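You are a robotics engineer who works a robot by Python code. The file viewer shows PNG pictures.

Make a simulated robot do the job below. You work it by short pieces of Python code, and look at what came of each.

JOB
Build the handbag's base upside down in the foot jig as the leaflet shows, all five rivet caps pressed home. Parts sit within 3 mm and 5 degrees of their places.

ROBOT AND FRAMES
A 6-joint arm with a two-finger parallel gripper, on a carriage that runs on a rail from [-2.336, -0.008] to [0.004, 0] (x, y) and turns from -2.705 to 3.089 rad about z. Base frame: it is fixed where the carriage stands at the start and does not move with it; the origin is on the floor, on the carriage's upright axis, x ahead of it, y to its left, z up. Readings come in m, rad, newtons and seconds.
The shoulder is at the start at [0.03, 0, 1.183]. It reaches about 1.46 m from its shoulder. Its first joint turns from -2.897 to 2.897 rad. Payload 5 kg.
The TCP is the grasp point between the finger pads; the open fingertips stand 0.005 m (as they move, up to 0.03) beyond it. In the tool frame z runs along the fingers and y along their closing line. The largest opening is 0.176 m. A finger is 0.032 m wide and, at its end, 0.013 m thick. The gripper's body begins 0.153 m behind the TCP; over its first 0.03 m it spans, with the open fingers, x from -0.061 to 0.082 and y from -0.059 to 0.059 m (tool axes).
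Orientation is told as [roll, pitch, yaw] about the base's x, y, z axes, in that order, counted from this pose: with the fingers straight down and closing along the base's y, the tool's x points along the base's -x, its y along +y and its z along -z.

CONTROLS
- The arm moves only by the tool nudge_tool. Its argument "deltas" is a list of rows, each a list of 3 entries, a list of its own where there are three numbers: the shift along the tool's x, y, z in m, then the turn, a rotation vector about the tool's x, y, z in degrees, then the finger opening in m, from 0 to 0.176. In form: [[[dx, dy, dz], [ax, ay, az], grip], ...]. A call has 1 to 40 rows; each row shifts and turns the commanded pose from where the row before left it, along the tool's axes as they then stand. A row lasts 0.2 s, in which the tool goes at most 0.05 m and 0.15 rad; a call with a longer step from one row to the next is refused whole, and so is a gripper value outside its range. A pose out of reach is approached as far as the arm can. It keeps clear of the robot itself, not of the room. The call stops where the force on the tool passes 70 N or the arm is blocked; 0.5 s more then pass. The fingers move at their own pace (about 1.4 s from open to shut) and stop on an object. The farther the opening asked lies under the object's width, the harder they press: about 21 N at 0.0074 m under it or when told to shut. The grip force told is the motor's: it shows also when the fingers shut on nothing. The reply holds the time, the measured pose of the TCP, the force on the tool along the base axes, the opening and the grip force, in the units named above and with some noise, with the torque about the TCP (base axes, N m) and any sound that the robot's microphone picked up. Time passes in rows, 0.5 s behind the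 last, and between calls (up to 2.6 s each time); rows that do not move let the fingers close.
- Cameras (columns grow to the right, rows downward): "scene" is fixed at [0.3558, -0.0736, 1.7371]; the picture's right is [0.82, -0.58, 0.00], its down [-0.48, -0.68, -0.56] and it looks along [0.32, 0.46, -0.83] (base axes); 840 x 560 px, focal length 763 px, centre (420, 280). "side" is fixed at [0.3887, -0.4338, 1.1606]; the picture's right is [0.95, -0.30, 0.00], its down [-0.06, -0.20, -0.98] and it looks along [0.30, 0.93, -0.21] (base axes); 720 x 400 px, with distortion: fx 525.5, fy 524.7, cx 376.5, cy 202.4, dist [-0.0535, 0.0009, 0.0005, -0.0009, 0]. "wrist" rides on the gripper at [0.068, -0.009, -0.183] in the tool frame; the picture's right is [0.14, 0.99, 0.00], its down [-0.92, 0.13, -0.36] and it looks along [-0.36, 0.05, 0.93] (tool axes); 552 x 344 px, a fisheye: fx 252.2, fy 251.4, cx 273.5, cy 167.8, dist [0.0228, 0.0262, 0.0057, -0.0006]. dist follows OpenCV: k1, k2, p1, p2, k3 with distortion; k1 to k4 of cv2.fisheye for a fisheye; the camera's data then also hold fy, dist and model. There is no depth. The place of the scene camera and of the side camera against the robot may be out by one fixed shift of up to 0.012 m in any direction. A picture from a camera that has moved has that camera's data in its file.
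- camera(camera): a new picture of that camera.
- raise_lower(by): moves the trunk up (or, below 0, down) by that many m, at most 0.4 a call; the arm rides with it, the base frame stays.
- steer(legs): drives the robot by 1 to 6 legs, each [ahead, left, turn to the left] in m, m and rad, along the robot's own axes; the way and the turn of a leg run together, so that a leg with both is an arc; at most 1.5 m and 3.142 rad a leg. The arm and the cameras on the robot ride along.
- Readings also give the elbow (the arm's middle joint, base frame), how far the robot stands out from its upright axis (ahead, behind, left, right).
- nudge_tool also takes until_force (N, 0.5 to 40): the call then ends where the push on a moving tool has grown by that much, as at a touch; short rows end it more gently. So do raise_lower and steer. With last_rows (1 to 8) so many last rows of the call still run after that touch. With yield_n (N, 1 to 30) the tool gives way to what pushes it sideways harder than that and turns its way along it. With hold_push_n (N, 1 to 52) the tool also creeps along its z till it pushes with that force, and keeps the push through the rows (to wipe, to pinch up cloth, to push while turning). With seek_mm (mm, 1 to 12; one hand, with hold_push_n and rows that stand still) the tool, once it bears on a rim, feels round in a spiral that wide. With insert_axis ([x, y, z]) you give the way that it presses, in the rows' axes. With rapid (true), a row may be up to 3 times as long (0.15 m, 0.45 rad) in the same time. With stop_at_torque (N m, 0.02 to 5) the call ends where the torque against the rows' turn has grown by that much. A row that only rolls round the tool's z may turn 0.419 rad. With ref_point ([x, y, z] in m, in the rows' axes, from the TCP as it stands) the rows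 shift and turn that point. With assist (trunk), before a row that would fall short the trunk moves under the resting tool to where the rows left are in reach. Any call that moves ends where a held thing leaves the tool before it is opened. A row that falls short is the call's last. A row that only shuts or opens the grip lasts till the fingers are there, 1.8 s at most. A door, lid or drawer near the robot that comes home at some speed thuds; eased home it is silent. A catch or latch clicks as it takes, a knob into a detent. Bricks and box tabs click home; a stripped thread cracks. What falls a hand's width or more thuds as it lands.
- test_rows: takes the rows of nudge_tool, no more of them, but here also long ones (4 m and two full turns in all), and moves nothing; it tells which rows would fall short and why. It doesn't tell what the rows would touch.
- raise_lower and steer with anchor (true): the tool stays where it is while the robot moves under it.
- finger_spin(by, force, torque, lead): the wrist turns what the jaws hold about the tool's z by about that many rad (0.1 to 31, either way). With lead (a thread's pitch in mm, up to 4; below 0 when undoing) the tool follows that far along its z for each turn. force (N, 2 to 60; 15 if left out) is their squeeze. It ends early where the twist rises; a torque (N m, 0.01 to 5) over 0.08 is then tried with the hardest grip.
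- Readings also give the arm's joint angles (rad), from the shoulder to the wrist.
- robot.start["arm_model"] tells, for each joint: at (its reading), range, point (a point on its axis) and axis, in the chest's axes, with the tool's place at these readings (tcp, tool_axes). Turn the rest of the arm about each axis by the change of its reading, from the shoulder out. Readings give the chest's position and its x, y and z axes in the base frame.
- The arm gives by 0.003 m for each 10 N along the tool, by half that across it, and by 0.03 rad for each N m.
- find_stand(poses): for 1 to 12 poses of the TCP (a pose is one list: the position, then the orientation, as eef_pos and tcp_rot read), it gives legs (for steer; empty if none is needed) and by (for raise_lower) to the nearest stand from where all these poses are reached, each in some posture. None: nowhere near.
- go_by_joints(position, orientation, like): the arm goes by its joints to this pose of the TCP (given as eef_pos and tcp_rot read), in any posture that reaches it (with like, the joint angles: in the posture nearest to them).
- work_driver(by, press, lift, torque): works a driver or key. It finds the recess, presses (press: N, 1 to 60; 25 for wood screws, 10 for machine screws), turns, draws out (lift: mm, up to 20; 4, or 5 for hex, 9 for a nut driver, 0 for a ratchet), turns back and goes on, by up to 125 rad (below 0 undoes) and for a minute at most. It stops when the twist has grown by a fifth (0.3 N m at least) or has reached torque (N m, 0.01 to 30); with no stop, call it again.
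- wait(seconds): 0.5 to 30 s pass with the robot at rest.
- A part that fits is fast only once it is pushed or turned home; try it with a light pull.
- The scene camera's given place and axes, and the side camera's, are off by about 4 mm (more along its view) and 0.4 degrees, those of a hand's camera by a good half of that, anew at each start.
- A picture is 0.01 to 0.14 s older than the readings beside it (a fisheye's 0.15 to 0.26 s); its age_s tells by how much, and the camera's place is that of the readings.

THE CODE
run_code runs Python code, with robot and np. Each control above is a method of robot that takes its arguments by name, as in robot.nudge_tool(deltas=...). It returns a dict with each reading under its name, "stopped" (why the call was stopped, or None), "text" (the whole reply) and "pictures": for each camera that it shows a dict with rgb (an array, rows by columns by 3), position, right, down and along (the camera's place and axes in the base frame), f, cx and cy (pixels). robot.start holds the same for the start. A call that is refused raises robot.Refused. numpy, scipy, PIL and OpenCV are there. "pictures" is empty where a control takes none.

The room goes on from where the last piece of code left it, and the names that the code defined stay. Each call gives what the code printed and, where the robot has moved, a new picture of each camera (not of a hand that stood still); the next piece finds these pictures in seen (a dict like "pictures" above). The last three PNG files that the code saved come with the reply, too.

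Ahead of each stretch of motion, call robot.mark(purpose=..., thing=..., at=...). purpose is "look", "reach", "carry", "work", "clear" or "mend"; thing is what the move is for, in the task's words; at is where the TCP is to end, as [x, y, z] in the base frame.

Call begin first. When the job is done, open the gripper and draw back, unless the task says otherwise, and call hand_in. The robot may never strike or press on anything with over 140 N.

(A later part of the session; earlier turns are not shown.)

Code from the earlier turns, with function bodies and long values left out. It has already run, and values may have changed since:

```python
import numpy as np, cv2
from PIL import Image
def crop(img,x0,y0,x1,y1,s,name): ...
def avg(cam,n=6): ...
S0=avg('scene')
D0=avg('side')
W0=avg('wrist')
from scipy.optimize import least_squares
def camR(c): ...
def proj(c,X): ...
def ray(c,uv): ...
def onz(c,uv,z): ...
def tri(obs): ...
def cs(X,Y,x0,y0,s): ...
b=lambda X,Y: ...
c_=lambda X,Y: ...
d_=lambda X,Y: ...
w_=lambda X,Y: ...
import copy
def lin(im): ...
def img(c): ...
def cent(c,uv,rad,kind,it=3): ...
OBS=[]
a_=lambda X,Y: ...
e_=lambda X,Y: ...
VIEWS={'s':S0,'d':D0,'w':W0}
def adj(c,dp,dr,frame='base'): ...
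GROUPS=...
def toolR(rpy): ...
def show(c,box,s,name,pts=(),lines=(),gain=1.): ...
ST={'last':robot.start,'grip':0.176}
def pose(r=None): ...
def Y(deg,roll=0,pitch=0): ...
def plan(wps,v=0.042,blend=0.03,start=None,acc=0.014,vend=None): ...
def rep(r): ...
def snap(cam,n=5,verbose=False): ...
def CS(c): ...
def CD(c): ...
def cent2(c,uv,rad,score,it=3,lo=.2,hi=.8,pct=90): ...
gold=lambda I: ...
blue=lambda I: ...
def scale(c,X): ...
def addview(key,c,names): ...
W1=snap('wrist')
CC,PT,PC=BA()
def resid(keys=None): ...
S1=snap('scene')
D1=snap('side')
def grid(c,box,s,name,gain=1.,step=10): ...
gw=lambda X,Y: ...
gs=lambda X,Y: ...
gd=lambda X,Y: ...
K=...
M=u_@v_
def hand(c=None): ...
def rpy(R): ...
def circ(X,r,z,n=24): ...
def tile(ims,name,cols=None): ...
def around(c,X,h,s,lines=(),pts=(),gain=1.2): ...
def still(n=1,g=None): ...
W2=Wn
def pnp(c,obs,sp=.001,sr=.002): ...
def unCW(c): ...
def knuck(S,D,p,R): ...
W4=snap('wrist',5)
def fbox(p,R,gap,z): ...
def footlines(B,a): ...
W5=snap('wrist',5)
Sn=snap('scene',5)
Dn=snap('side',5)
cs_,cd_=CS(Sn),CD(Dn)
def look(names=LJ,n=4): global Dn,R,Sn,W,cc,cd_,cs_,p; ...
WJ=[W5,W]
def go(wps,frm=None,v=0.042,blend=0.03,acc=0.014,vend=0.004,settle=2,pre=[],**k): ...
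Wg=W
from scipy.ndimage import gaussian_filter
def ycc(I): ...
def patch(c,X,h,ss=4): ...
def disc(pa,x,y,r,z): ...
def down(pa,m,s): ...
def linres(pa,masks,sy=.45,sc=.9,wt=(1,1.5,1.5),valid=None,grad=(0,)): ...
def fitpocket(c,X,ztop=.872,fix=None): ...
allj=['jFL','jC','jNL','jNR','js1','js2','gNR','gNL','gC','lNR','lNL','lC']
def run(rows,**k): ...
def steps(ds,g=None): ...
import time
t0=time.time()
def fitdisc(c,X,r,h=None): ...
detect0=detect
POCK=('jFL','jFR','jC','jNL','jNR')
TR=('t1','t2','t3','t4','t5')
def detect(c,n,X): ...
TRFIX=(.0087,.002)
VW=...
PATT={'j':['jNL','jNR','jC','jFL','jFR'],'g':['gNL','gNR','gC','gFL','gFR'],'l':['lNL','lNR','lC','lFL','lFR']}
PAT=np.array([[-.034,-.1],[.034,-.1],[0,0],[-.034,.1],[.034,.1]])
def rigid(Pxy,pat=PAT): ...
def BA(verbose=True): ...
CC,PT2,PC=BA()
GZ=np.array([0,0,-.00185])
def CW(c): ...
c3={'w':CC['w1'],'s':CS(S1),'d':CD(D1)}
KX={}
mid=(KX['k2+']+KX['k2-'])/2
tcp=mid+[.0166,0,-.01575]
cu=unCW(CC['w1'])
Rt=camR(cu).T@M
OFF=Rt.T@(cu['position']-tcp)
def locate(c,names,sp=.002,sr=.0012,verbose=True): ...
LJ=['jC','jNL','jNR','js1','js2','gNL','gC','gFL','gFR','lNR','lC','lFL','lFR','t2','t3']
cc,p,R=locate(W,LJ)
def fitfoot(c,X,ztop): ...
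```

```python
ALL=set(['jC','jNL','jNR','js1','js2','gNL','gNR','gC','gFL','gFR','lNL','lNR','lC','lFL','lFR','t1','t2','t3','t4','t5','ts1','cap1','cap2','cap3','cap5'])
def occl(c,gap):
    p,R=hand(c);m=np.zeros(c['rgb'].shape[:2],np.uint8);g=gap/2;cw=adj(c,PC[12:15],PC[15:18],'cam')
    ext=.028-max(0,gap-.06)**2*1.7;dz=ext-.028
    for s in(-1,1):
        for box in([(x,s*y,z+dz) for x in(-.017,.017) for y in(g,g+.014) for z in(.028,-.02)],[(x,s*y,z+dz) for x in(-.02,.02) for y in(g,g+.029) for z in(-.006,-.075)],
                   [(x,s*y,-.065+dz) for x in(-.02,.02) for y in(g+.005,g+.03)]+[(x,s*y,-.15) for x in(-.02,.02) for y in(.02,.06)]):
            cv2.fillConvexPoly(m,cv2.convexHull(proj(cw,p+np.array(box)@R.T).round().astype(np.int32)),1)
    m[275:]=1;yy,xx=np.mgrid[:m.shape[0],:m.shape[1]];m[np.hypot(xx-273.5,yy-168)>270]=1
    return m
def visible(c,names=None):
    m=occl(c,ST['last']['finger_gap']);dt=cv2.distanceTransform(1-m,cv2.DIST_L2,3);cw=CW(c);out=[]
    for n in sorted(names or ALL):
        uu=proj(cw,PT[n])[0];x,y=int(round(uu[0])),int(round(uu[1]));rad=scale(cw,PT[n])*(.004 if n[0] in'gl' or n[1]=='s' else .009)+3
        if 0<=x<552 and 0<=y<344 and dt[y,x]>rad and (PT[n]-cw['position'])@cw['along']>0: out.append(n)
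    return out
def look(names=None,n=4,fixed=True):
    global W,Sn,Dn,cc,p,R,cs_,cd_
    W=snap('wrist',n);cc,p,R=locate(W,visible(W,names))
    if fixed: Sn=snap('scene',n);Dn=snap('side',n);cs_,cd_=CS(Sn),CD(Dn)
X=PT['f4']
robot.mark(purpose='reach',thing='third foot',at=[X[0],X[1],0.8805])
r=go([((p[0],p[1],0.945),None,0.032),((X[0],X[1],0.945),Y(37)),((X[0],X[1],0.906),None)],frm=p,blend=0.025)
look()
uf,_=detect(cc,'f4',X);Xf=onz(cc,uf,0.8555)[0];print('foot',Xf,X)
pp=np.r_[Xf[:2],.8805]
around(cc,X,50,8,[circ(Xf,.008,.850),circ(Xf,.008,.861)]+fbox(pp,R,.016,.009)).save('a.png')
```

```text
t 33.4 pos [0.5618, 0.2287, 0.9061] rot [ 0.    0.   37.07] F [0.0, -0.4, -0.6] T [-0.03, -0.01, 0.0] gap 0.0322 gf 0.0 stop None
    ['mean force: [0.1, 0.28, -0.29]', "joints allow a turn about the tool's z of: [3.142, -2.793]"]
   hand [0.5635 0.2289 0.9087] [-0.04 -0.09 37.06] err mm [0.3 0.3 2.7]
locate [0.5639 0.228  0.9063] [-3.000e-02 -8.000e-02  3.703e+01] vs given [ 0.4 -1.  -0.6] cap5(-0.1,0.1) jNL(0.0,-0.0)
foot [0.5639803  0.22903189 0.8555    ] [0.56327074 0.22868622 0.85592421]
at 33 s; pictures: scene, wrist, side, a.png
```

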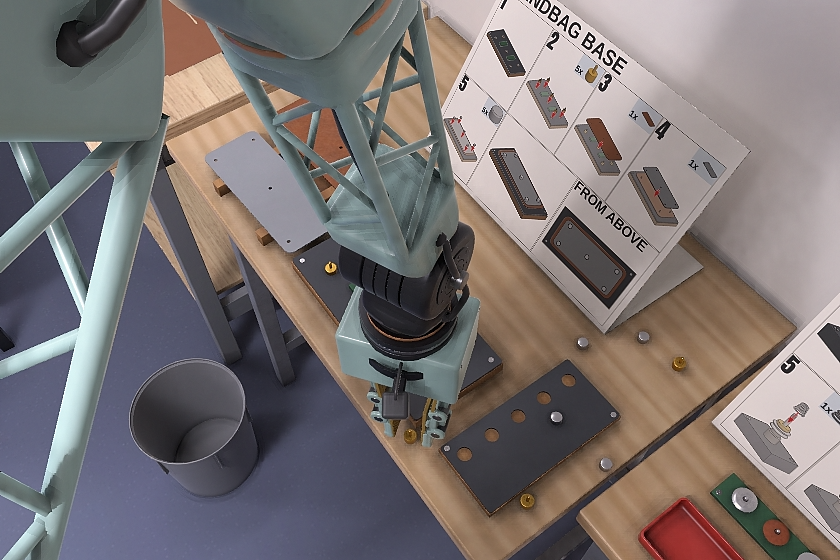

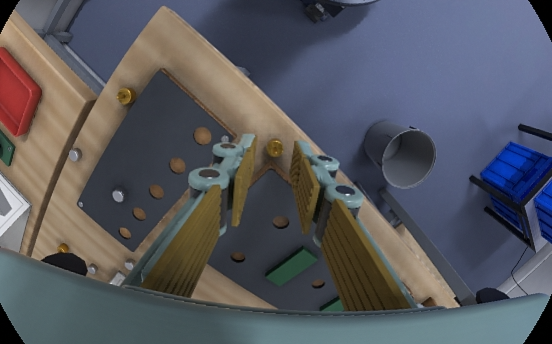

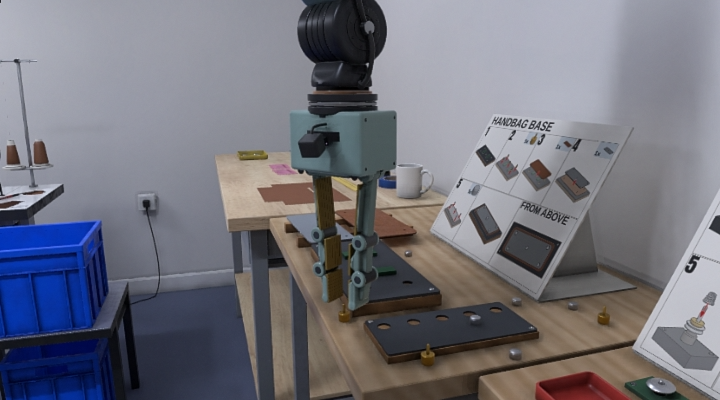

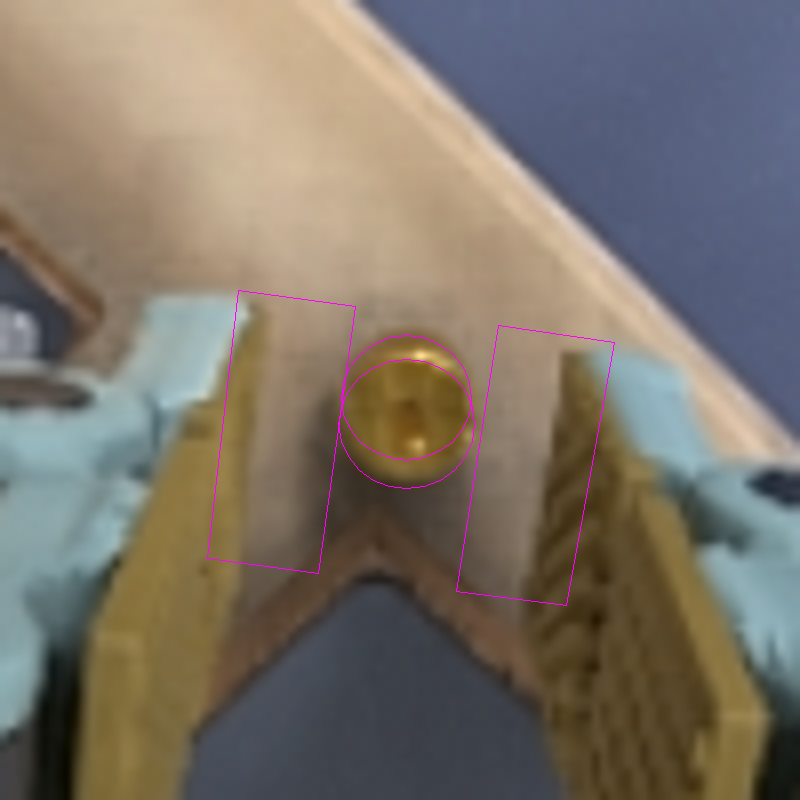

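```python
print(visible(W))
for n in TR+('jNR','jC'):
    o=fitpocket(cc,PT[n],PT[n][2],fix=TRFIX if n in TR else (.0083,.0043));print(n,detect0(cc,n,PT[n]-[0,0,.0017])[0]-proj(cc,PT[n])[0],o and ((o[0]-PT[n][:2])*1e3,o[1]))
m=occl(W,.032);I=W['rgb'].copy();I[m>0]//=2;Image.fromarray(I).resize((1104,688)).save('a.png')
```

```text
['cap5', 'jNL']
t1 [ 0.3902163  -0.37566644] (array([ 0.10683365, -0.10908554]), np.float64(4.819858494276294))
t2 [ 0.54773815 -0.67638251] (array([-0.15628279, -0.05301824]), np.float64(3.9748621572596314))
t3 [ 0.44457847 -0.64691967] (array([-0.09596646, -0.03034344]), np.float64(1.5727548563203158))
t4 [ 0.33731127 -0.77382424] (array([-0.12319722, -0.10421591]), np.float64(1.4310381189389971))
t5 [ 0.34840464 -0.65425681] (array([ 0.19057651, -0.10299171]), np.float64(7.886282957457004))
jNR [ 0.19591909 -0.93555813] (array([-0.10353962, -0.00214105]), np.float64(1.5206967909153575))
jC [-0.08850131 -1.0474793 ] (array([-0.12704905, -0.06682527]), np.float64(1.2177255807075504))
at 33 s; pictures: a.png
```

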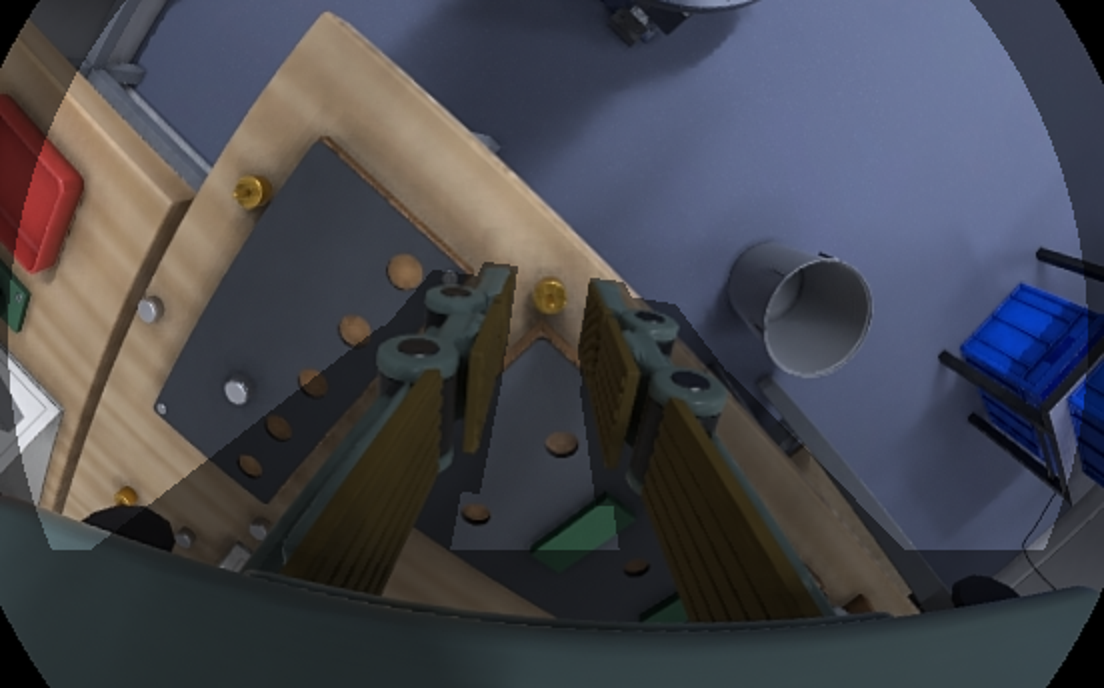

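```python
def occl(c,gap):
    p,R=hand(c);m=np.zeros(c['rgb'].shape[:2],np.uint8);g=gap/2;cw=adj(c,PC[12:15],PC[15:18],'cam')
    ext=.028-max(0,gap-.06)**2*1.7;dz=ext-.028;t=np.linspace(0,6.28,12)
    for s in(-1,1):
        boxes=[[(x,s*y,z+dz) for x in(-.016,.016) for y in(g,g+.012) for z in(.028,-.06)]]
        for zk,yk in((-.0158,.018),(-.066,.0195)): boxes.append([(x,s*(g+yk+.0095*np.cos(a)),zk+dz+.0095*np.sin(a)) for x in(-.0166,.0166) for a in t])
        boxes.append([(x,s*y,-.07+dz) for x in(-.015,.015) for y in(g+.012,g+.026)]+[(x,s*y,-.15) for x in(-.015,.015) for y in(.024,.045)])
        for box in boxes: cv2.fillConvexPoly(m,cv2.convexHull(proj(cw,p+np.array(box)@R.T).round().astype(np.int32)),1)
    m[296:]=1;yy,xx=np.mgrid[:m.shape[0],:m.shape[1]];m[np.hypot(xx-273.5,yy-168)>275]=1;m[(yy>250)&(abs(xx-275)>170)]=1
    return m
def visible(c,names=None):
    m=occl(c,ST['last']['finger_gap']);dt=cv2.distanceTransform(1-m,cv2.DIST_L2,3);cw=CW(c);out=[]
    for n in sorted(names or ALL):
        uu=proj(cw,PT[n])[0];x,y=int(round(uu[0])),int(round(uu[1]));rad=scale(cw,PT[n])*(.004 if n[0] in'gl' or n[1]=='s' else .009)+2
        if 0<=x<552 and 0<=y<344 and dt[y,x]>rad and (PT[n]-cw['position'])@cw['along']>0: out.append(n)
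    return out
cc,p,R=locate(W,visible(W))
uf,_=detect(cc,'f4',X);Xf=onz(cc,uf,0.8555)[0];print('foot',Xf)
r=go([((Xf[0],Xf[1],0.8805),None)],frm=p,v=0.008,acc=0.004,vend=0.002)
look();uf,_=detect(cc,'f4',X);Xf=onz(cc,uf,0.8555)[0];print('foot rel tool mm',R.T@(Xf-p)*1e3)
if np.abs((R.T@(Xf-p))[1])<.0015 and p[2]<.8816:
    r=run(still(2,0.0115));look()
def heldview(Hold_t,rad=.008,h=.011,name='a.png'):
    X=p+R@Hold_t;L=[circ(X,rad,X[2]),circ(X,rad,X[2]+h)]
    tile([around(cc,X,22,14,[],gain=1.5),around(cc,X,22,14,L,gain=1.5)],name)
HT=R.T@(np.r_[Xf[:2],.85]-p);print(HT);heldview(HT)
```

```text
locate [0.5639 0.2281 0.9063] [-0.05 -0.09 37.03] vs given [ 0.4 -0.9 -0.6] cap5(-0.1,0.2) jNL(0.0,0.0) jNR(0.1,0.0) t1(-0.1,0.1) t2(0.1,-0.1) t3(0.0,-0.0) t4(-0.0,-0.1)
foot [0.56401992 0.22909235 0.8555    ]
t 34.9 pos [0.5619, 0.2293, 0.8833] rot [-0.11  0.   37.07] F [-0.2, 0.3, 0.2] T [-0.01, 0.0, -0.02] gap 0.0322 gf 0.0 stop None
    ['mean force: [-0.42, 0.22, 0.0]', "joints allow a turn about the tool's z of: [3.142, -2.793]"]
   hand [0.5626 0.2304 0.8847] [-0.12 -0.14 37.06] err mm [-1.4  1.4  4.2]
locate [0.5648 0.2294 0.8827] [-0.11 -0.14 37.04] vs given [ 2.2 -1.1 -0.1] cap5(-0.1,0.3) jNL(0.0,-0.1) jNR(0.1,0.1) t1(-0.0,0.2) t2(0.1,-0.1) t3(-0.1,-0.1) t4(-0.0,-0.1)
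foot rel tool mm [ 0.51157596  0.72360046 27.21424063]
[0.00052506 0.00073447 0.03271421]
at 35 s; pictures: scene, wrist, side, a.png
```

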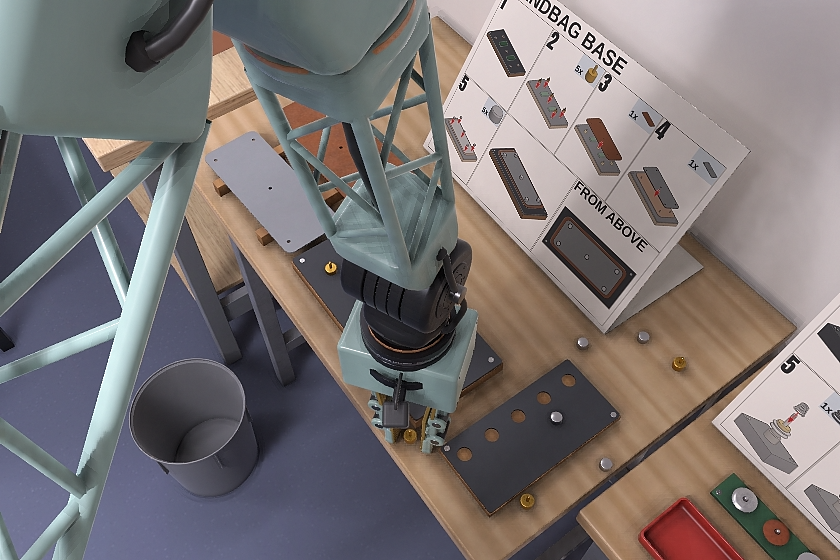

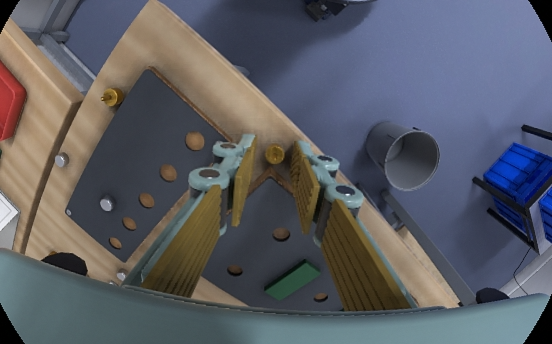

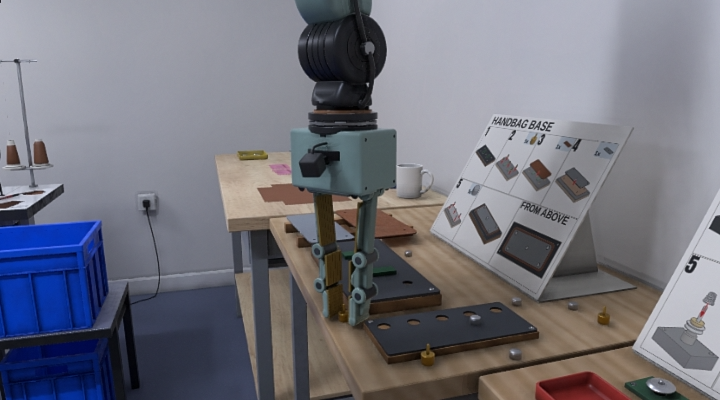

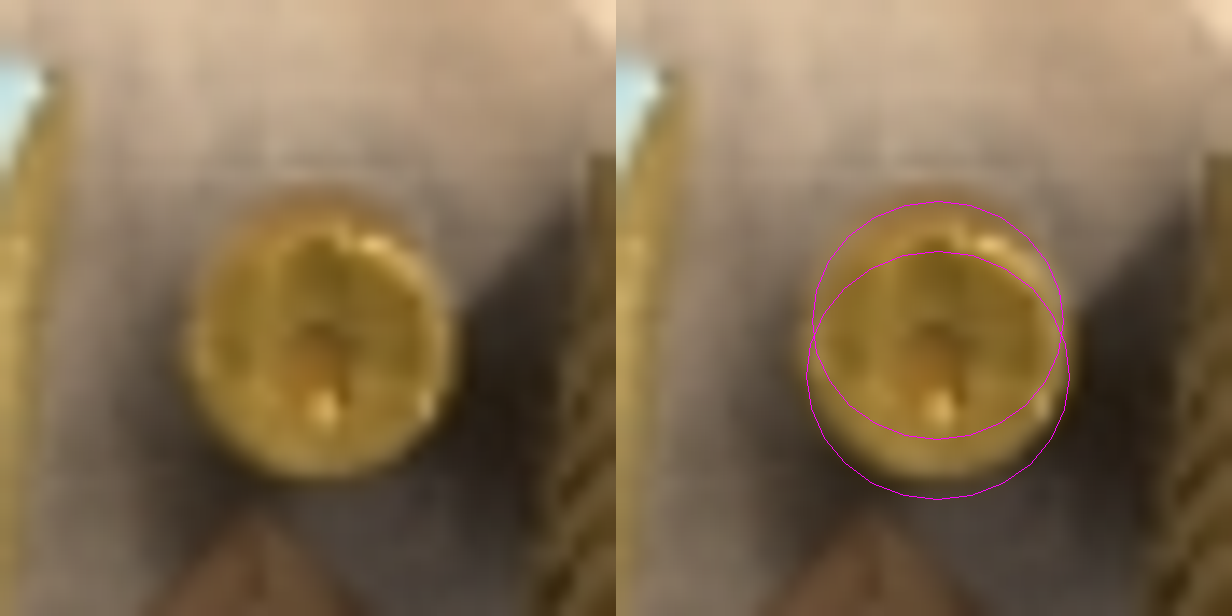

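```python
d=R@np.array([0.0005,0.0005,0])+[0,0,-.0022]
r=run(steps([d/2,d/2])+still(1)+still(2,0.0115));look()
def heldfit(c,p,R,zb,rad=.008,h=.0105,guess=(0,0)):
    """x (tool) of a held round part from the two silhouette edges between the pads; y is the pads' middle"""
    I=img(c);from scipy.ndimage import map_coordinates as mc
    lum=I.mean(2);sc=I[...,0]-I[...,2];out=[]
    xs=np.linspace(-.014,.014,113)+guess[0];prof=[]
    for z in(zb,zb-h):
        pr=0
        for dy in(-.0015,0,.0015):
            uv=proj(c,p+np.c_[xs,np.full_like(xs,guess[1]+dy),np.full_like(xs,z)]@R.T);pr=pr+np.stack([mc(A,[uv[:,1],uv[:,0]],order=1) for A in(lum,sc)])/3
        prof.append(pr)
    return xs,prof
HT=np.array([0.0015,-0.0001,p[2]-.85]);heldview(HT)
```

```text
t 36.8 pos [0.5613, 0.2306, 0.8816] rot [-0.11  0.   37.07] F [1.0, -0.2, 0.2] T [-0.04, 0.02, -0.01] gap 0.0162 gf 9.6 stop None
    ['mean force: [0.03, -0.21, 0.14]', "joints allow a turn about the tool's z of: [3.142, -2.793]"]
locate [0.5633 0.2289 0.8809] [-0.13 -0.09 37.05] vs given [ 0.8 -1.3 -0.2] cap5(-0.1,0.3) jNR(0.1,0.1) t1(-0.1,0.1) t2(0.1,-0.1) t3(-0.0,-0.1) t4(-0.0,-0.1) ts1(-0.6,0.3)
at 37 s; pictures: scene, wrist, side, a.png
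```

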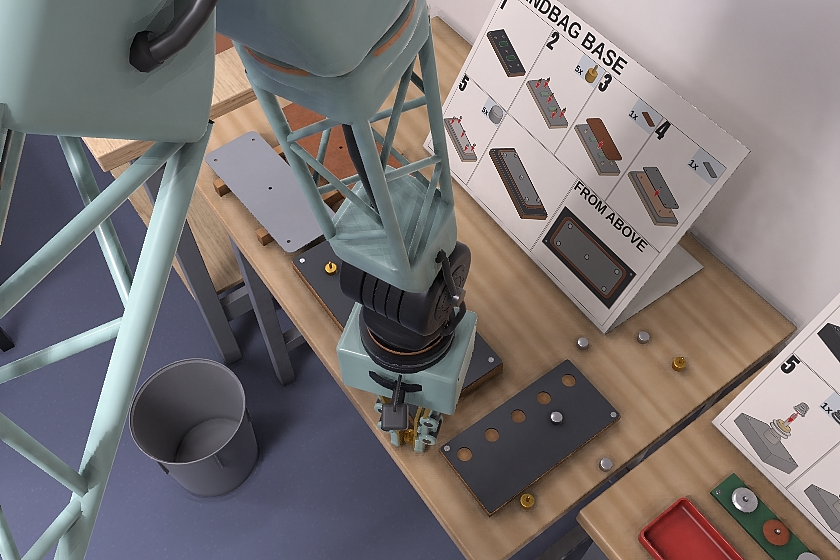

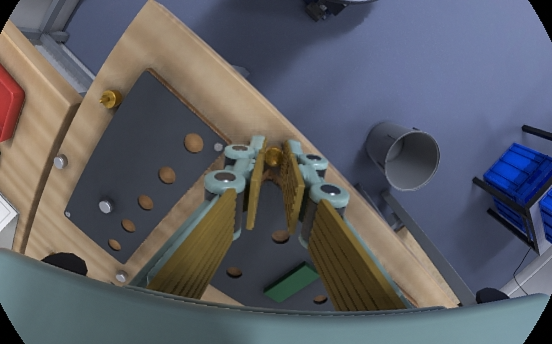

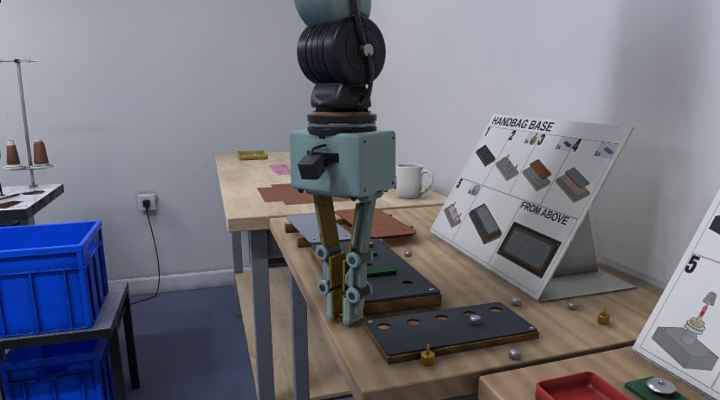

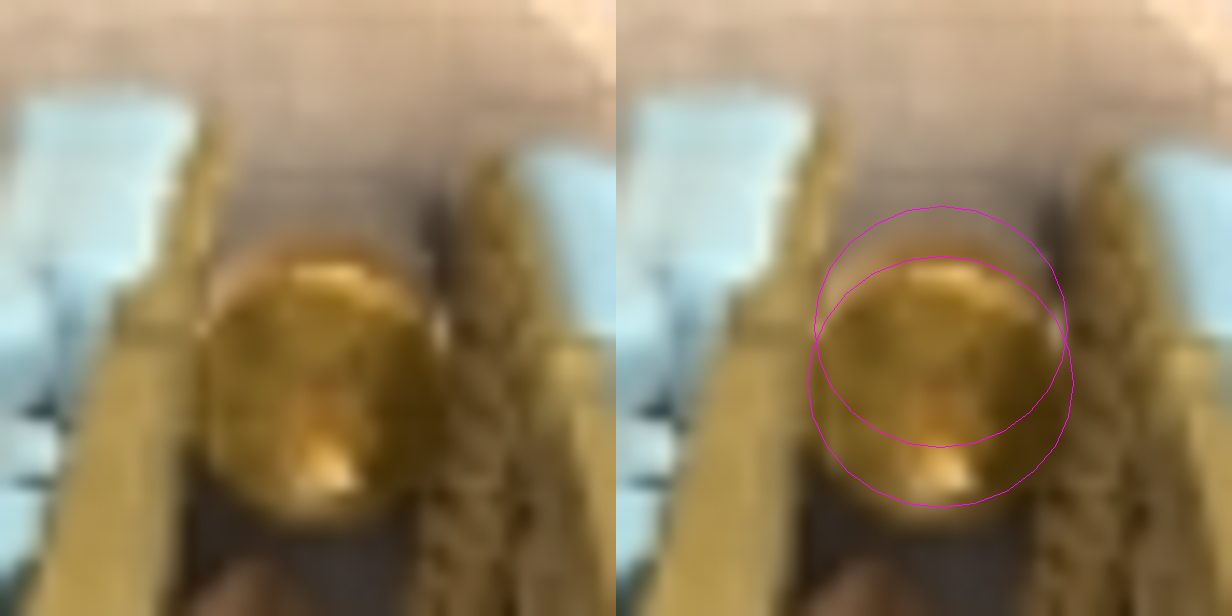

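```python
HT=np.array([-0.0002,-0.0001,p[2]-.85]);JN='jNL'
T=np.r_[PT[JN][:2],0.868]-Y(37)@HT
robot.mark(purpose='carry',thing='third foot',at=T.round(4).tolist())
r=go([((p[0],p[1],0.924),Y(37)),((T[0],T[1],0.924),None),(T+[0,0,0.010],None)],frm=p,blend=0.012,v=0.03,acc=0.012)
ALL.discard(JN);look()
def heldx(HT,rad=.008,h=.0105):
    from scipy.ndimage import map_coordinates as mc
    I=img(cc);lum=I.mean(2);sc=I[...,0]-I[...,2]
    xs=np.linspace(-.014,.014,281)
    def prof(z,A):
        pr=0
        for dy in(-.001,0,.001):
            uv=proj(cc,p+np.c_[xs+HT[0],np.full_like(xs,HT[1]+dy),np.full_like(xs,z)]@R.T);pr=pr+mc(A,[uv[:,1],uv[:,0]],order=3)/3
        return pr
    zt=HT[2]-h;L=prof(zt,lum);g=np.gradient(gaussian_filter(L,3))
    m=(xs>-.0115)&(xs<-.005);far=xs[m][np.argmax(g[m])]          # far edge of the top face
    m=(xs>.005)&(xs<.0115);near=xs[m][np.argmin(g[m])]            # near rim of the top face
    return far,near
print(heldx(HT));heldview(HT)
print('miss',((p+R@HT-np.r_[PT[JN][:2],.872])*1e3).round(2))
```

```text
t 38.7 pos [0.6099, 0.2879, 0.9087] rot [-0.11 -0.06 37.07] F [0.0, 0.0, 0.1] T [-0.03, -0.04, -0.01] gap 0.0162 gf 9.5 stop None
    ['mean force: [0.19, 0.07, -0.32]', "joints allow a turn about the tool's z of: [3.142, -2.793]"]
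   hand [0.6119 0.2873 0.9106] [-0.19 -0.15 37.03] err mm [0.6 1.7 1.7]
locate [0.6129 0.2867 0.9086] [-0.15 -0.12 37.02] vs given [ 0.9 -0.6 -0.2] cap2(0.0,0.1) cap3(-0.2,0.4) cap5(-0.2,-0.1) gNL(0.0,-0.1) js1(0.1,-0.0) js2(0.1,0.2) t1(-0.0,0.2) t2(0.1,-0.0) t3(0.0,-0.1) t4(-0.0,-0.1) t5(-0.0,0.0) ts1(-0.6,0.3)
(np.float64(-0.0072), np.float64(0.0089))
miss [1.62 1.1  5.67]
at 39 s; pictures: scene, wrist, side, a.png
```

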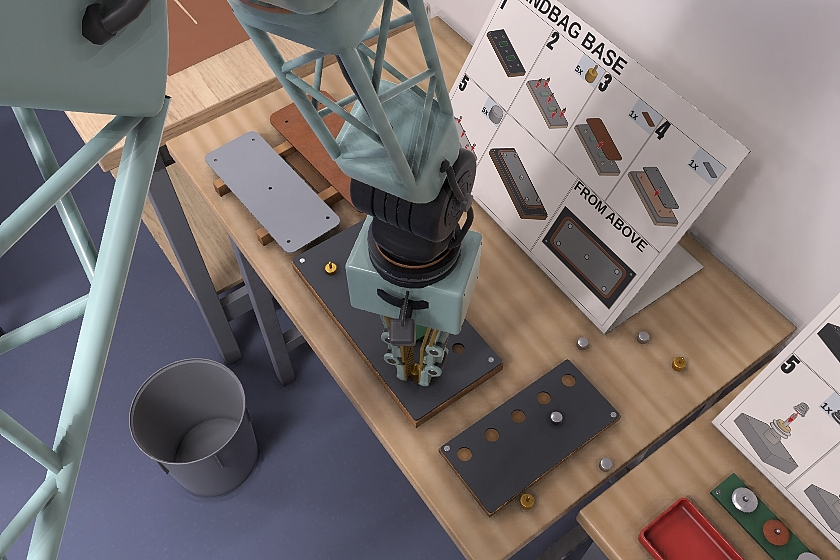

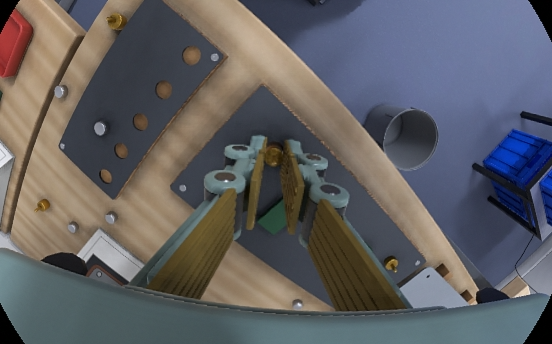

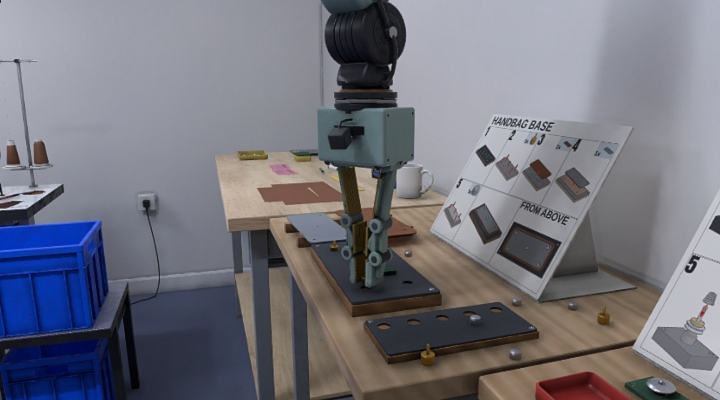

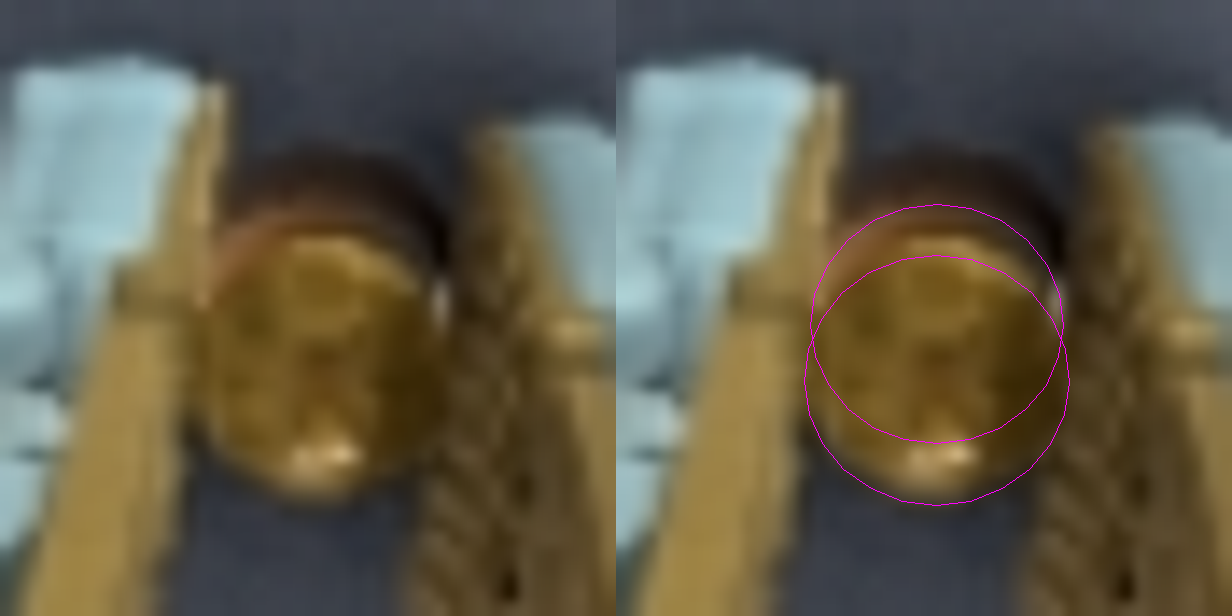

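```python
B=p+R@(HT+[.0005,0,0]);a=np.array([0,0,1.])
Sn=snap('scene',8);Dn=snap('side',8);cs_,cd_=CS(Sn),CD(Dn)
tile([around(c,B+[0,0,.01],h,300/h,footlines(B,a) if k else [],gain=1.6) for k in(0,1) for c,h in((cd_,15),(cs_,15),(cc,15))],'a.png',3)
```

```text
at 39 s; pictures: a.png
```

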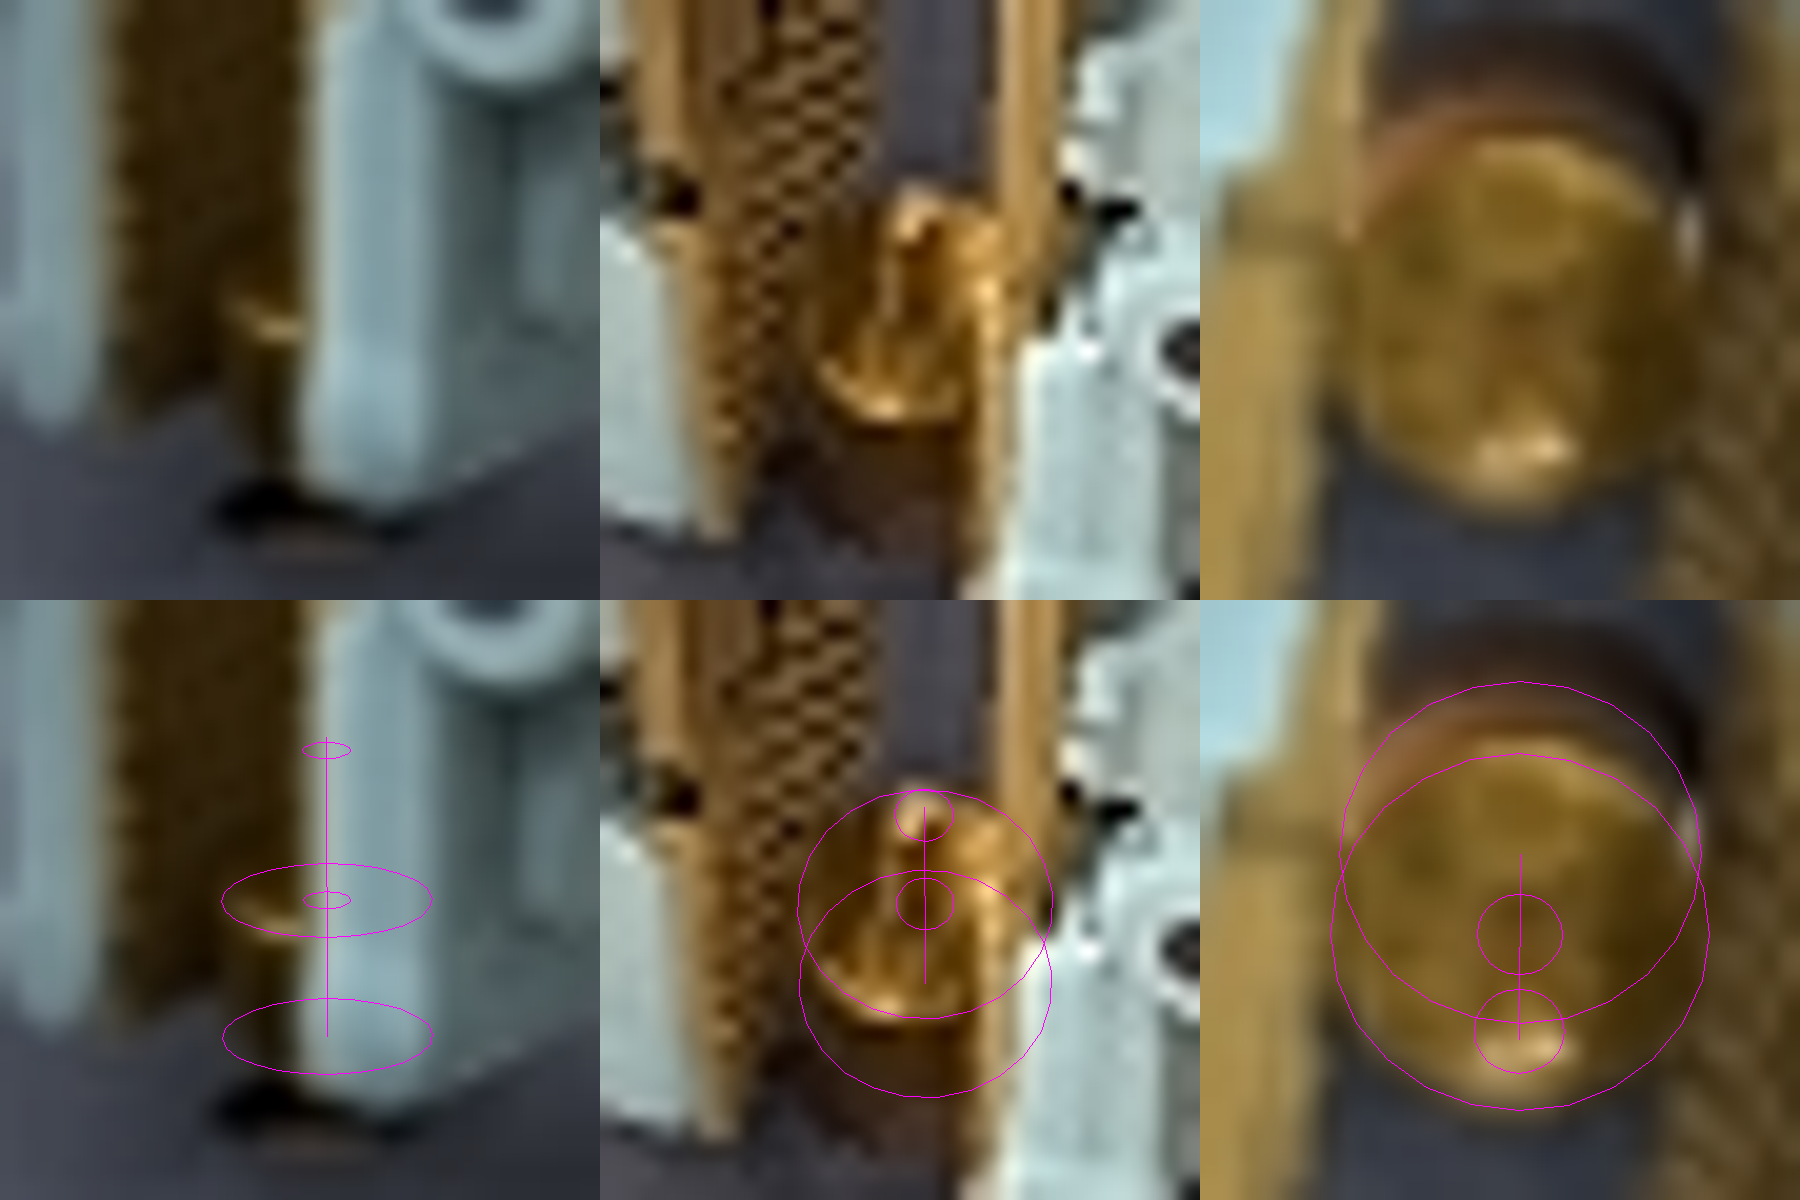

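```python
HT[0]=0.0003
def miss(J,z=.872): 
    m=p+R@HT-np.r_[J[:2],z];print('miss',(m*1e3).round(2));return m
m=miss(PT[JN])
r=go([(p-m+[0,0,.0015],None)],frm=p,v=0.003,acc=0.002,vend=0.0015)
look(fixed=False);m=miss(PT[JN])
```

```text
miss [1.22 0.8  5.67]
t 39.8 pos [0.6087, 0.2856, 0.9038] rot [-0.11  0.   37.07] F [0.1, -0.3, -1.1] T [0.01, 0.0, 0.01] gap 0.0162 gf 10.1 stop None
    ['mean force: [0.14, -0.35, -0.17]', "joints allow a turn about the tool's z of: [3.142, -2.793]"]
   hand [0.6101 0.2865 0.9063] [-0.1  -0.15 37.  ] err mm [-1.6  0.6  1.9]
locate [0.611  0.285  0.9041] [-0.08 -0.11 37.02] vs given [ 0.9 -1.4 -0.3] cap2(0.0,0.1) cap3(-0.1,0.1) cap5(-0.0,-0.1) gNL(0.1,-0.0) js1(0.2,-0.1) js2(0.2,0.3) t1(0.0,0.2) t2(0.1,-0.1) t3(0.0,0.0) t4(-0.1,-0.3) t5(-0.1,0.0) ts1(-0.4,0.1)
miss [-0.65 -0.87  1.22]
at 40 s; pictures: scene, wrist, side
```

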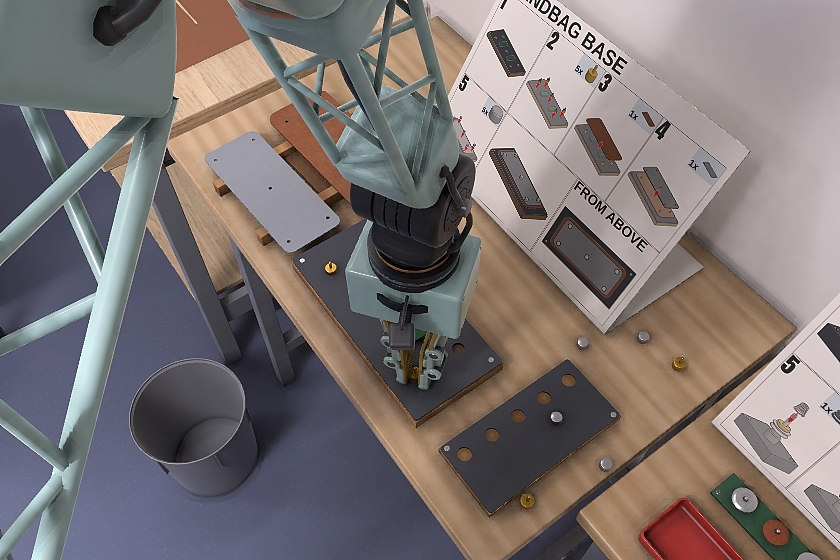

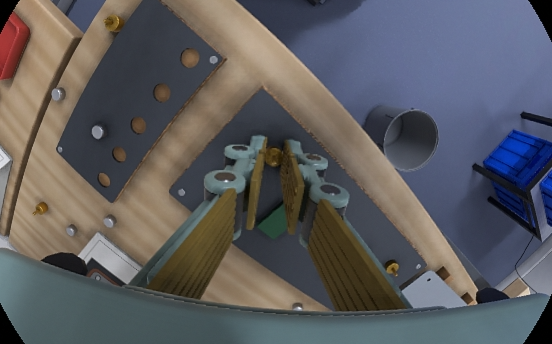

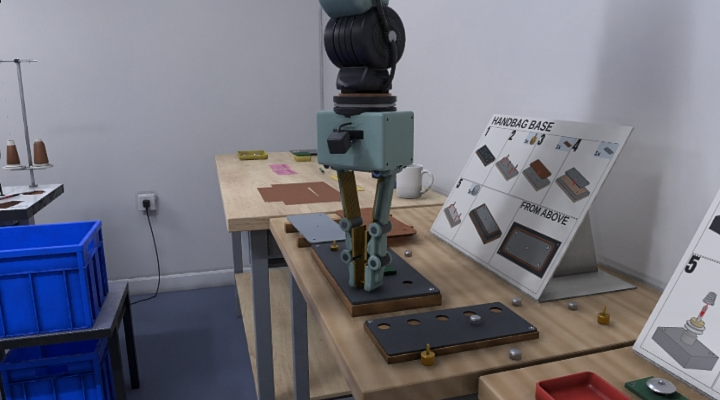

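```python
r=run(steps([(-m[0]*.8,-m[1]*.8,-.0005)])+still(2))
look(fixed=False);m=miss(PT[JN])
if np.hypot(*m[:2])<.00035:
    r=run(steps([(-m[0]*.5,-m[1]*.5,-.001)]+[(0,0,-.001)]*4)+still(2),until_force=3)
    look(fixed=False);m=miss(PT[JN]);print('tcp above jig',p[2]-.872)
```

```text
t 40.5 pos [0.6113, 0.2872, 0.9037] rot [-0.11  0.   37.07] F [0.0, -0.7, -0.8] T [-0.01, 0.02, 0.01] gap 0.0162 gf 9.9 stop None
    ['mean force: [-0.13, -0.25, -0.2]', "joints allow a turn about the tool's z of: [3.142, -2.793]"]
locate [0.6117 0.2862 0.9033] [-0.09 -0.06 36.98] vs given [-0.3 -1.6  0.3] cap2(-0.0,0.3) cap3(-0.3,0.2) cap5(0.1,-0.2) gNL(0.1,-0.1) js1(0.1,-0.0) js2(0.0,0.3) t1(-0.0,0.2) t2(0.1,-0.0) t3(-0.0,-0.1) t4(0.0,-0.1) t5(-0.0,-0.0) ts1(-0.5,0.1)
miss [0.06 0.32 0.41]
t 42.1 pos [0.6087, 0.287, 0.9004] rot [ 0.   -0.06 37.07] F [0.0, 0.6, -0.9] T [0.04, -0.01, 0.03] gap 0.0162 gf 9.5 stop stopped in row 5: the force on the tool changed by as much as was asked; the commanded pose now lies on the row's line, as far along as the tool got
    ["joints allow a turn about the tool's z of: [3.142, -2.793]", "stopped in row 5: the force on the tool changed by as much as was asked; the commanded pose now lies on the row's line, as far along as the tool got"]
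locate [0.6115 0.286  0.9007] [-0.07 -0.11 37.03] vs given [ 0.6 -0.9  0.6] cap2(-0.2,0.4) cap3(-0.2,0.0) cap5(-0.0,0.1) gNL(0.2,-0.1) js1(0.3,0.2) js2(-0.1,0.2) t1(-0.0,0.3) t2(0.1,0.0) t3(0.0,-0.1) t4(-0.0,-0.3) t5(0.0,-0.0) ts1(-0.5,0.0)
miss [-0.17  0.06 -2.15]
tcp above jig 0.028735484908207987
at 42 s; pictures: scene, wrist, side
```

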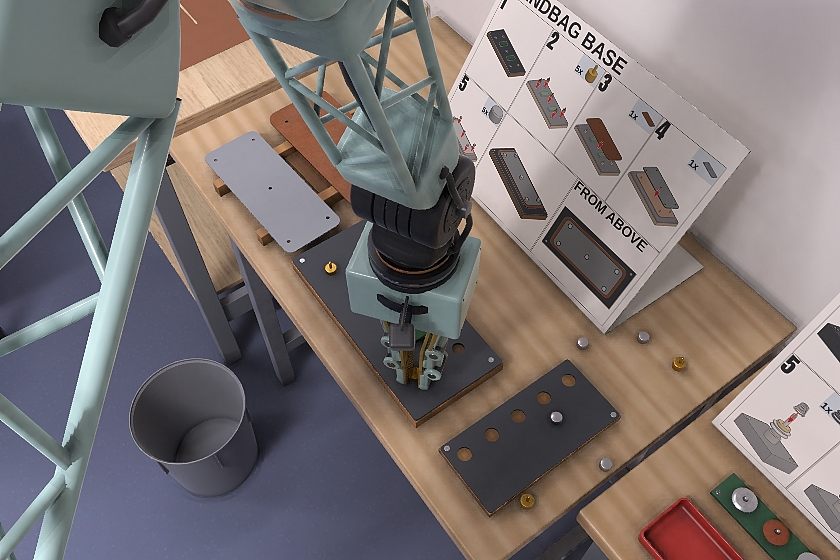

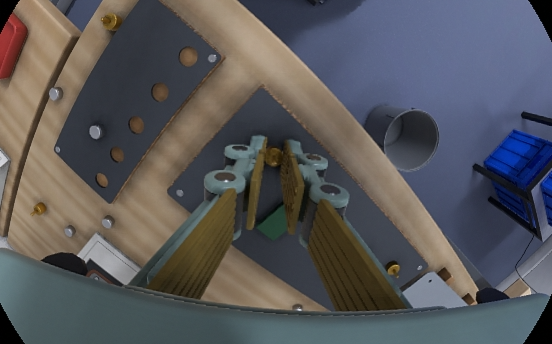

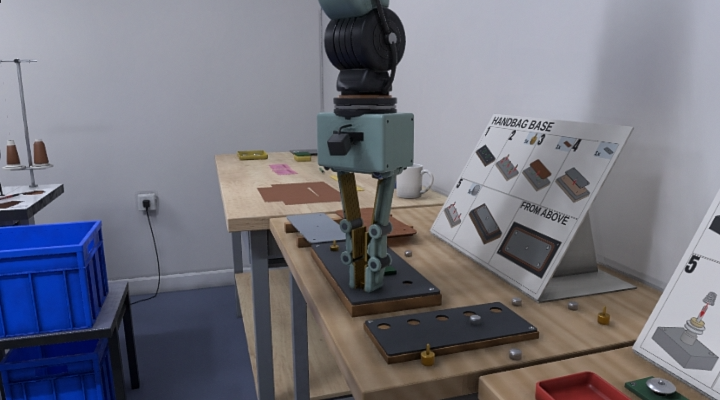

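```python
robot.mark(purpose='clear',thing='third foot',at=[p[0],p[1],0.935])
r=run(still(1,0.030))
X=PT['f5'];G=np.array([X[0],X[1]-.006,.8805])
robot.mark(purpose='reach',thing='fourth foot',at=G.round(4).tolist())
r=go([((p[0],p[1],0.938),None),((G[0],G[1],0.938),Y(90)),((G[0],G[1],0.899),None)],frm=p,blend=0.02,settle=3)
look()
def findround(c,X,rad,h,z0):
    pa=patch(c,np.r_[X[:2],z0+h/2],int(scale(c,X)*(rad+.002)+3))
    def f(q):
        top=disc(pa,q[0],q[1],rad,z0+h-.0008);sil=top
        for z in np.linspace(z0+.0008,z0+h-.0008,5)[:-1]: sil=np.maximum(sil,disc(pa,q[0],q[1],rad,z))
        halo=gaussian_filter(sil,2.5*pa['ss'])*(1-sil)
        return linres(pa,[1-sil,top,sil-top,halo],grad=(0,3),wt=(.4,1.5,1.5))
    s=least_squares(lambda e:f(X[:2]+(e-1)*1e-3),np.ones(2),diff_step=.05);return np.r_[X[:2]+(s.x-1)*1e-3,z0]
Xf=findround(cc,X,.008,.0105,.85);print(Xf,X)
pp=np.r_[Xf[0],Xf[1]-.006,.8805]
B=np.r_[PT['jNL'][:2],.868]
tile([around(cc,X,40,8,[circ(Xf,.008,.850),circ(Xf,.008,.8605)]+fbox(pp,R,.016,.0185)),around(cd_,B+[0,0,.01],16,20,footlines(B,a)),around(cs_,B+[0,0,.01],16,20,footlines(B,a))],'a.png')
```

```text
t 42.9 pos [0.6091, 0.2865, 0.9019] rot [ 0.   -0.06 37.07] F [-0.2, -1.0, 2.3] T [0.0, 0.02, 0.01] gap 0.0297 gf 0.1 stop None
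    ['mean force: [0.62, 0.01, 1.71]', "joints allow a turn about the tool's z of: [3.142, -2.793]"]
t 45.7 pos [0.6254, 0.0778, 0.9006] rot [-6.000e-02 -1.700e-01  8.995e+01] F [-1.0, 0.0, 0.2] T [-0.01, 0.02, 0.01] gap 0.0299 gf 0.2 stop None
    ['mean force: [-0.17, 0.0, -0.07]', "joints allow a turn about the tool's z of: [4.363, -1.571]"]
   hand [0.626  0.0782 0.901 ] [-3.000e-02 -6.000e-02  8.999e+01] err mm [-1.8  0.9  2. ]
locate [0.6285 0.0758 0.9001] [-8.000e-02 -6.000e-02  9.001e+01] vs given [ 2.5 -2.4  1. ] cap2(-0.1,0.1) cap3(-0.1,-0.3) cap5(-0.3,0.3) t5(0.1,-0.1) ts1(0.1,0.7)
[0.62681365 0.08392638 0.85      ] [0.62784214 0.08324879 0.8559069 ]
at 46 s; pictures: scene, wrist, side, a.png
```

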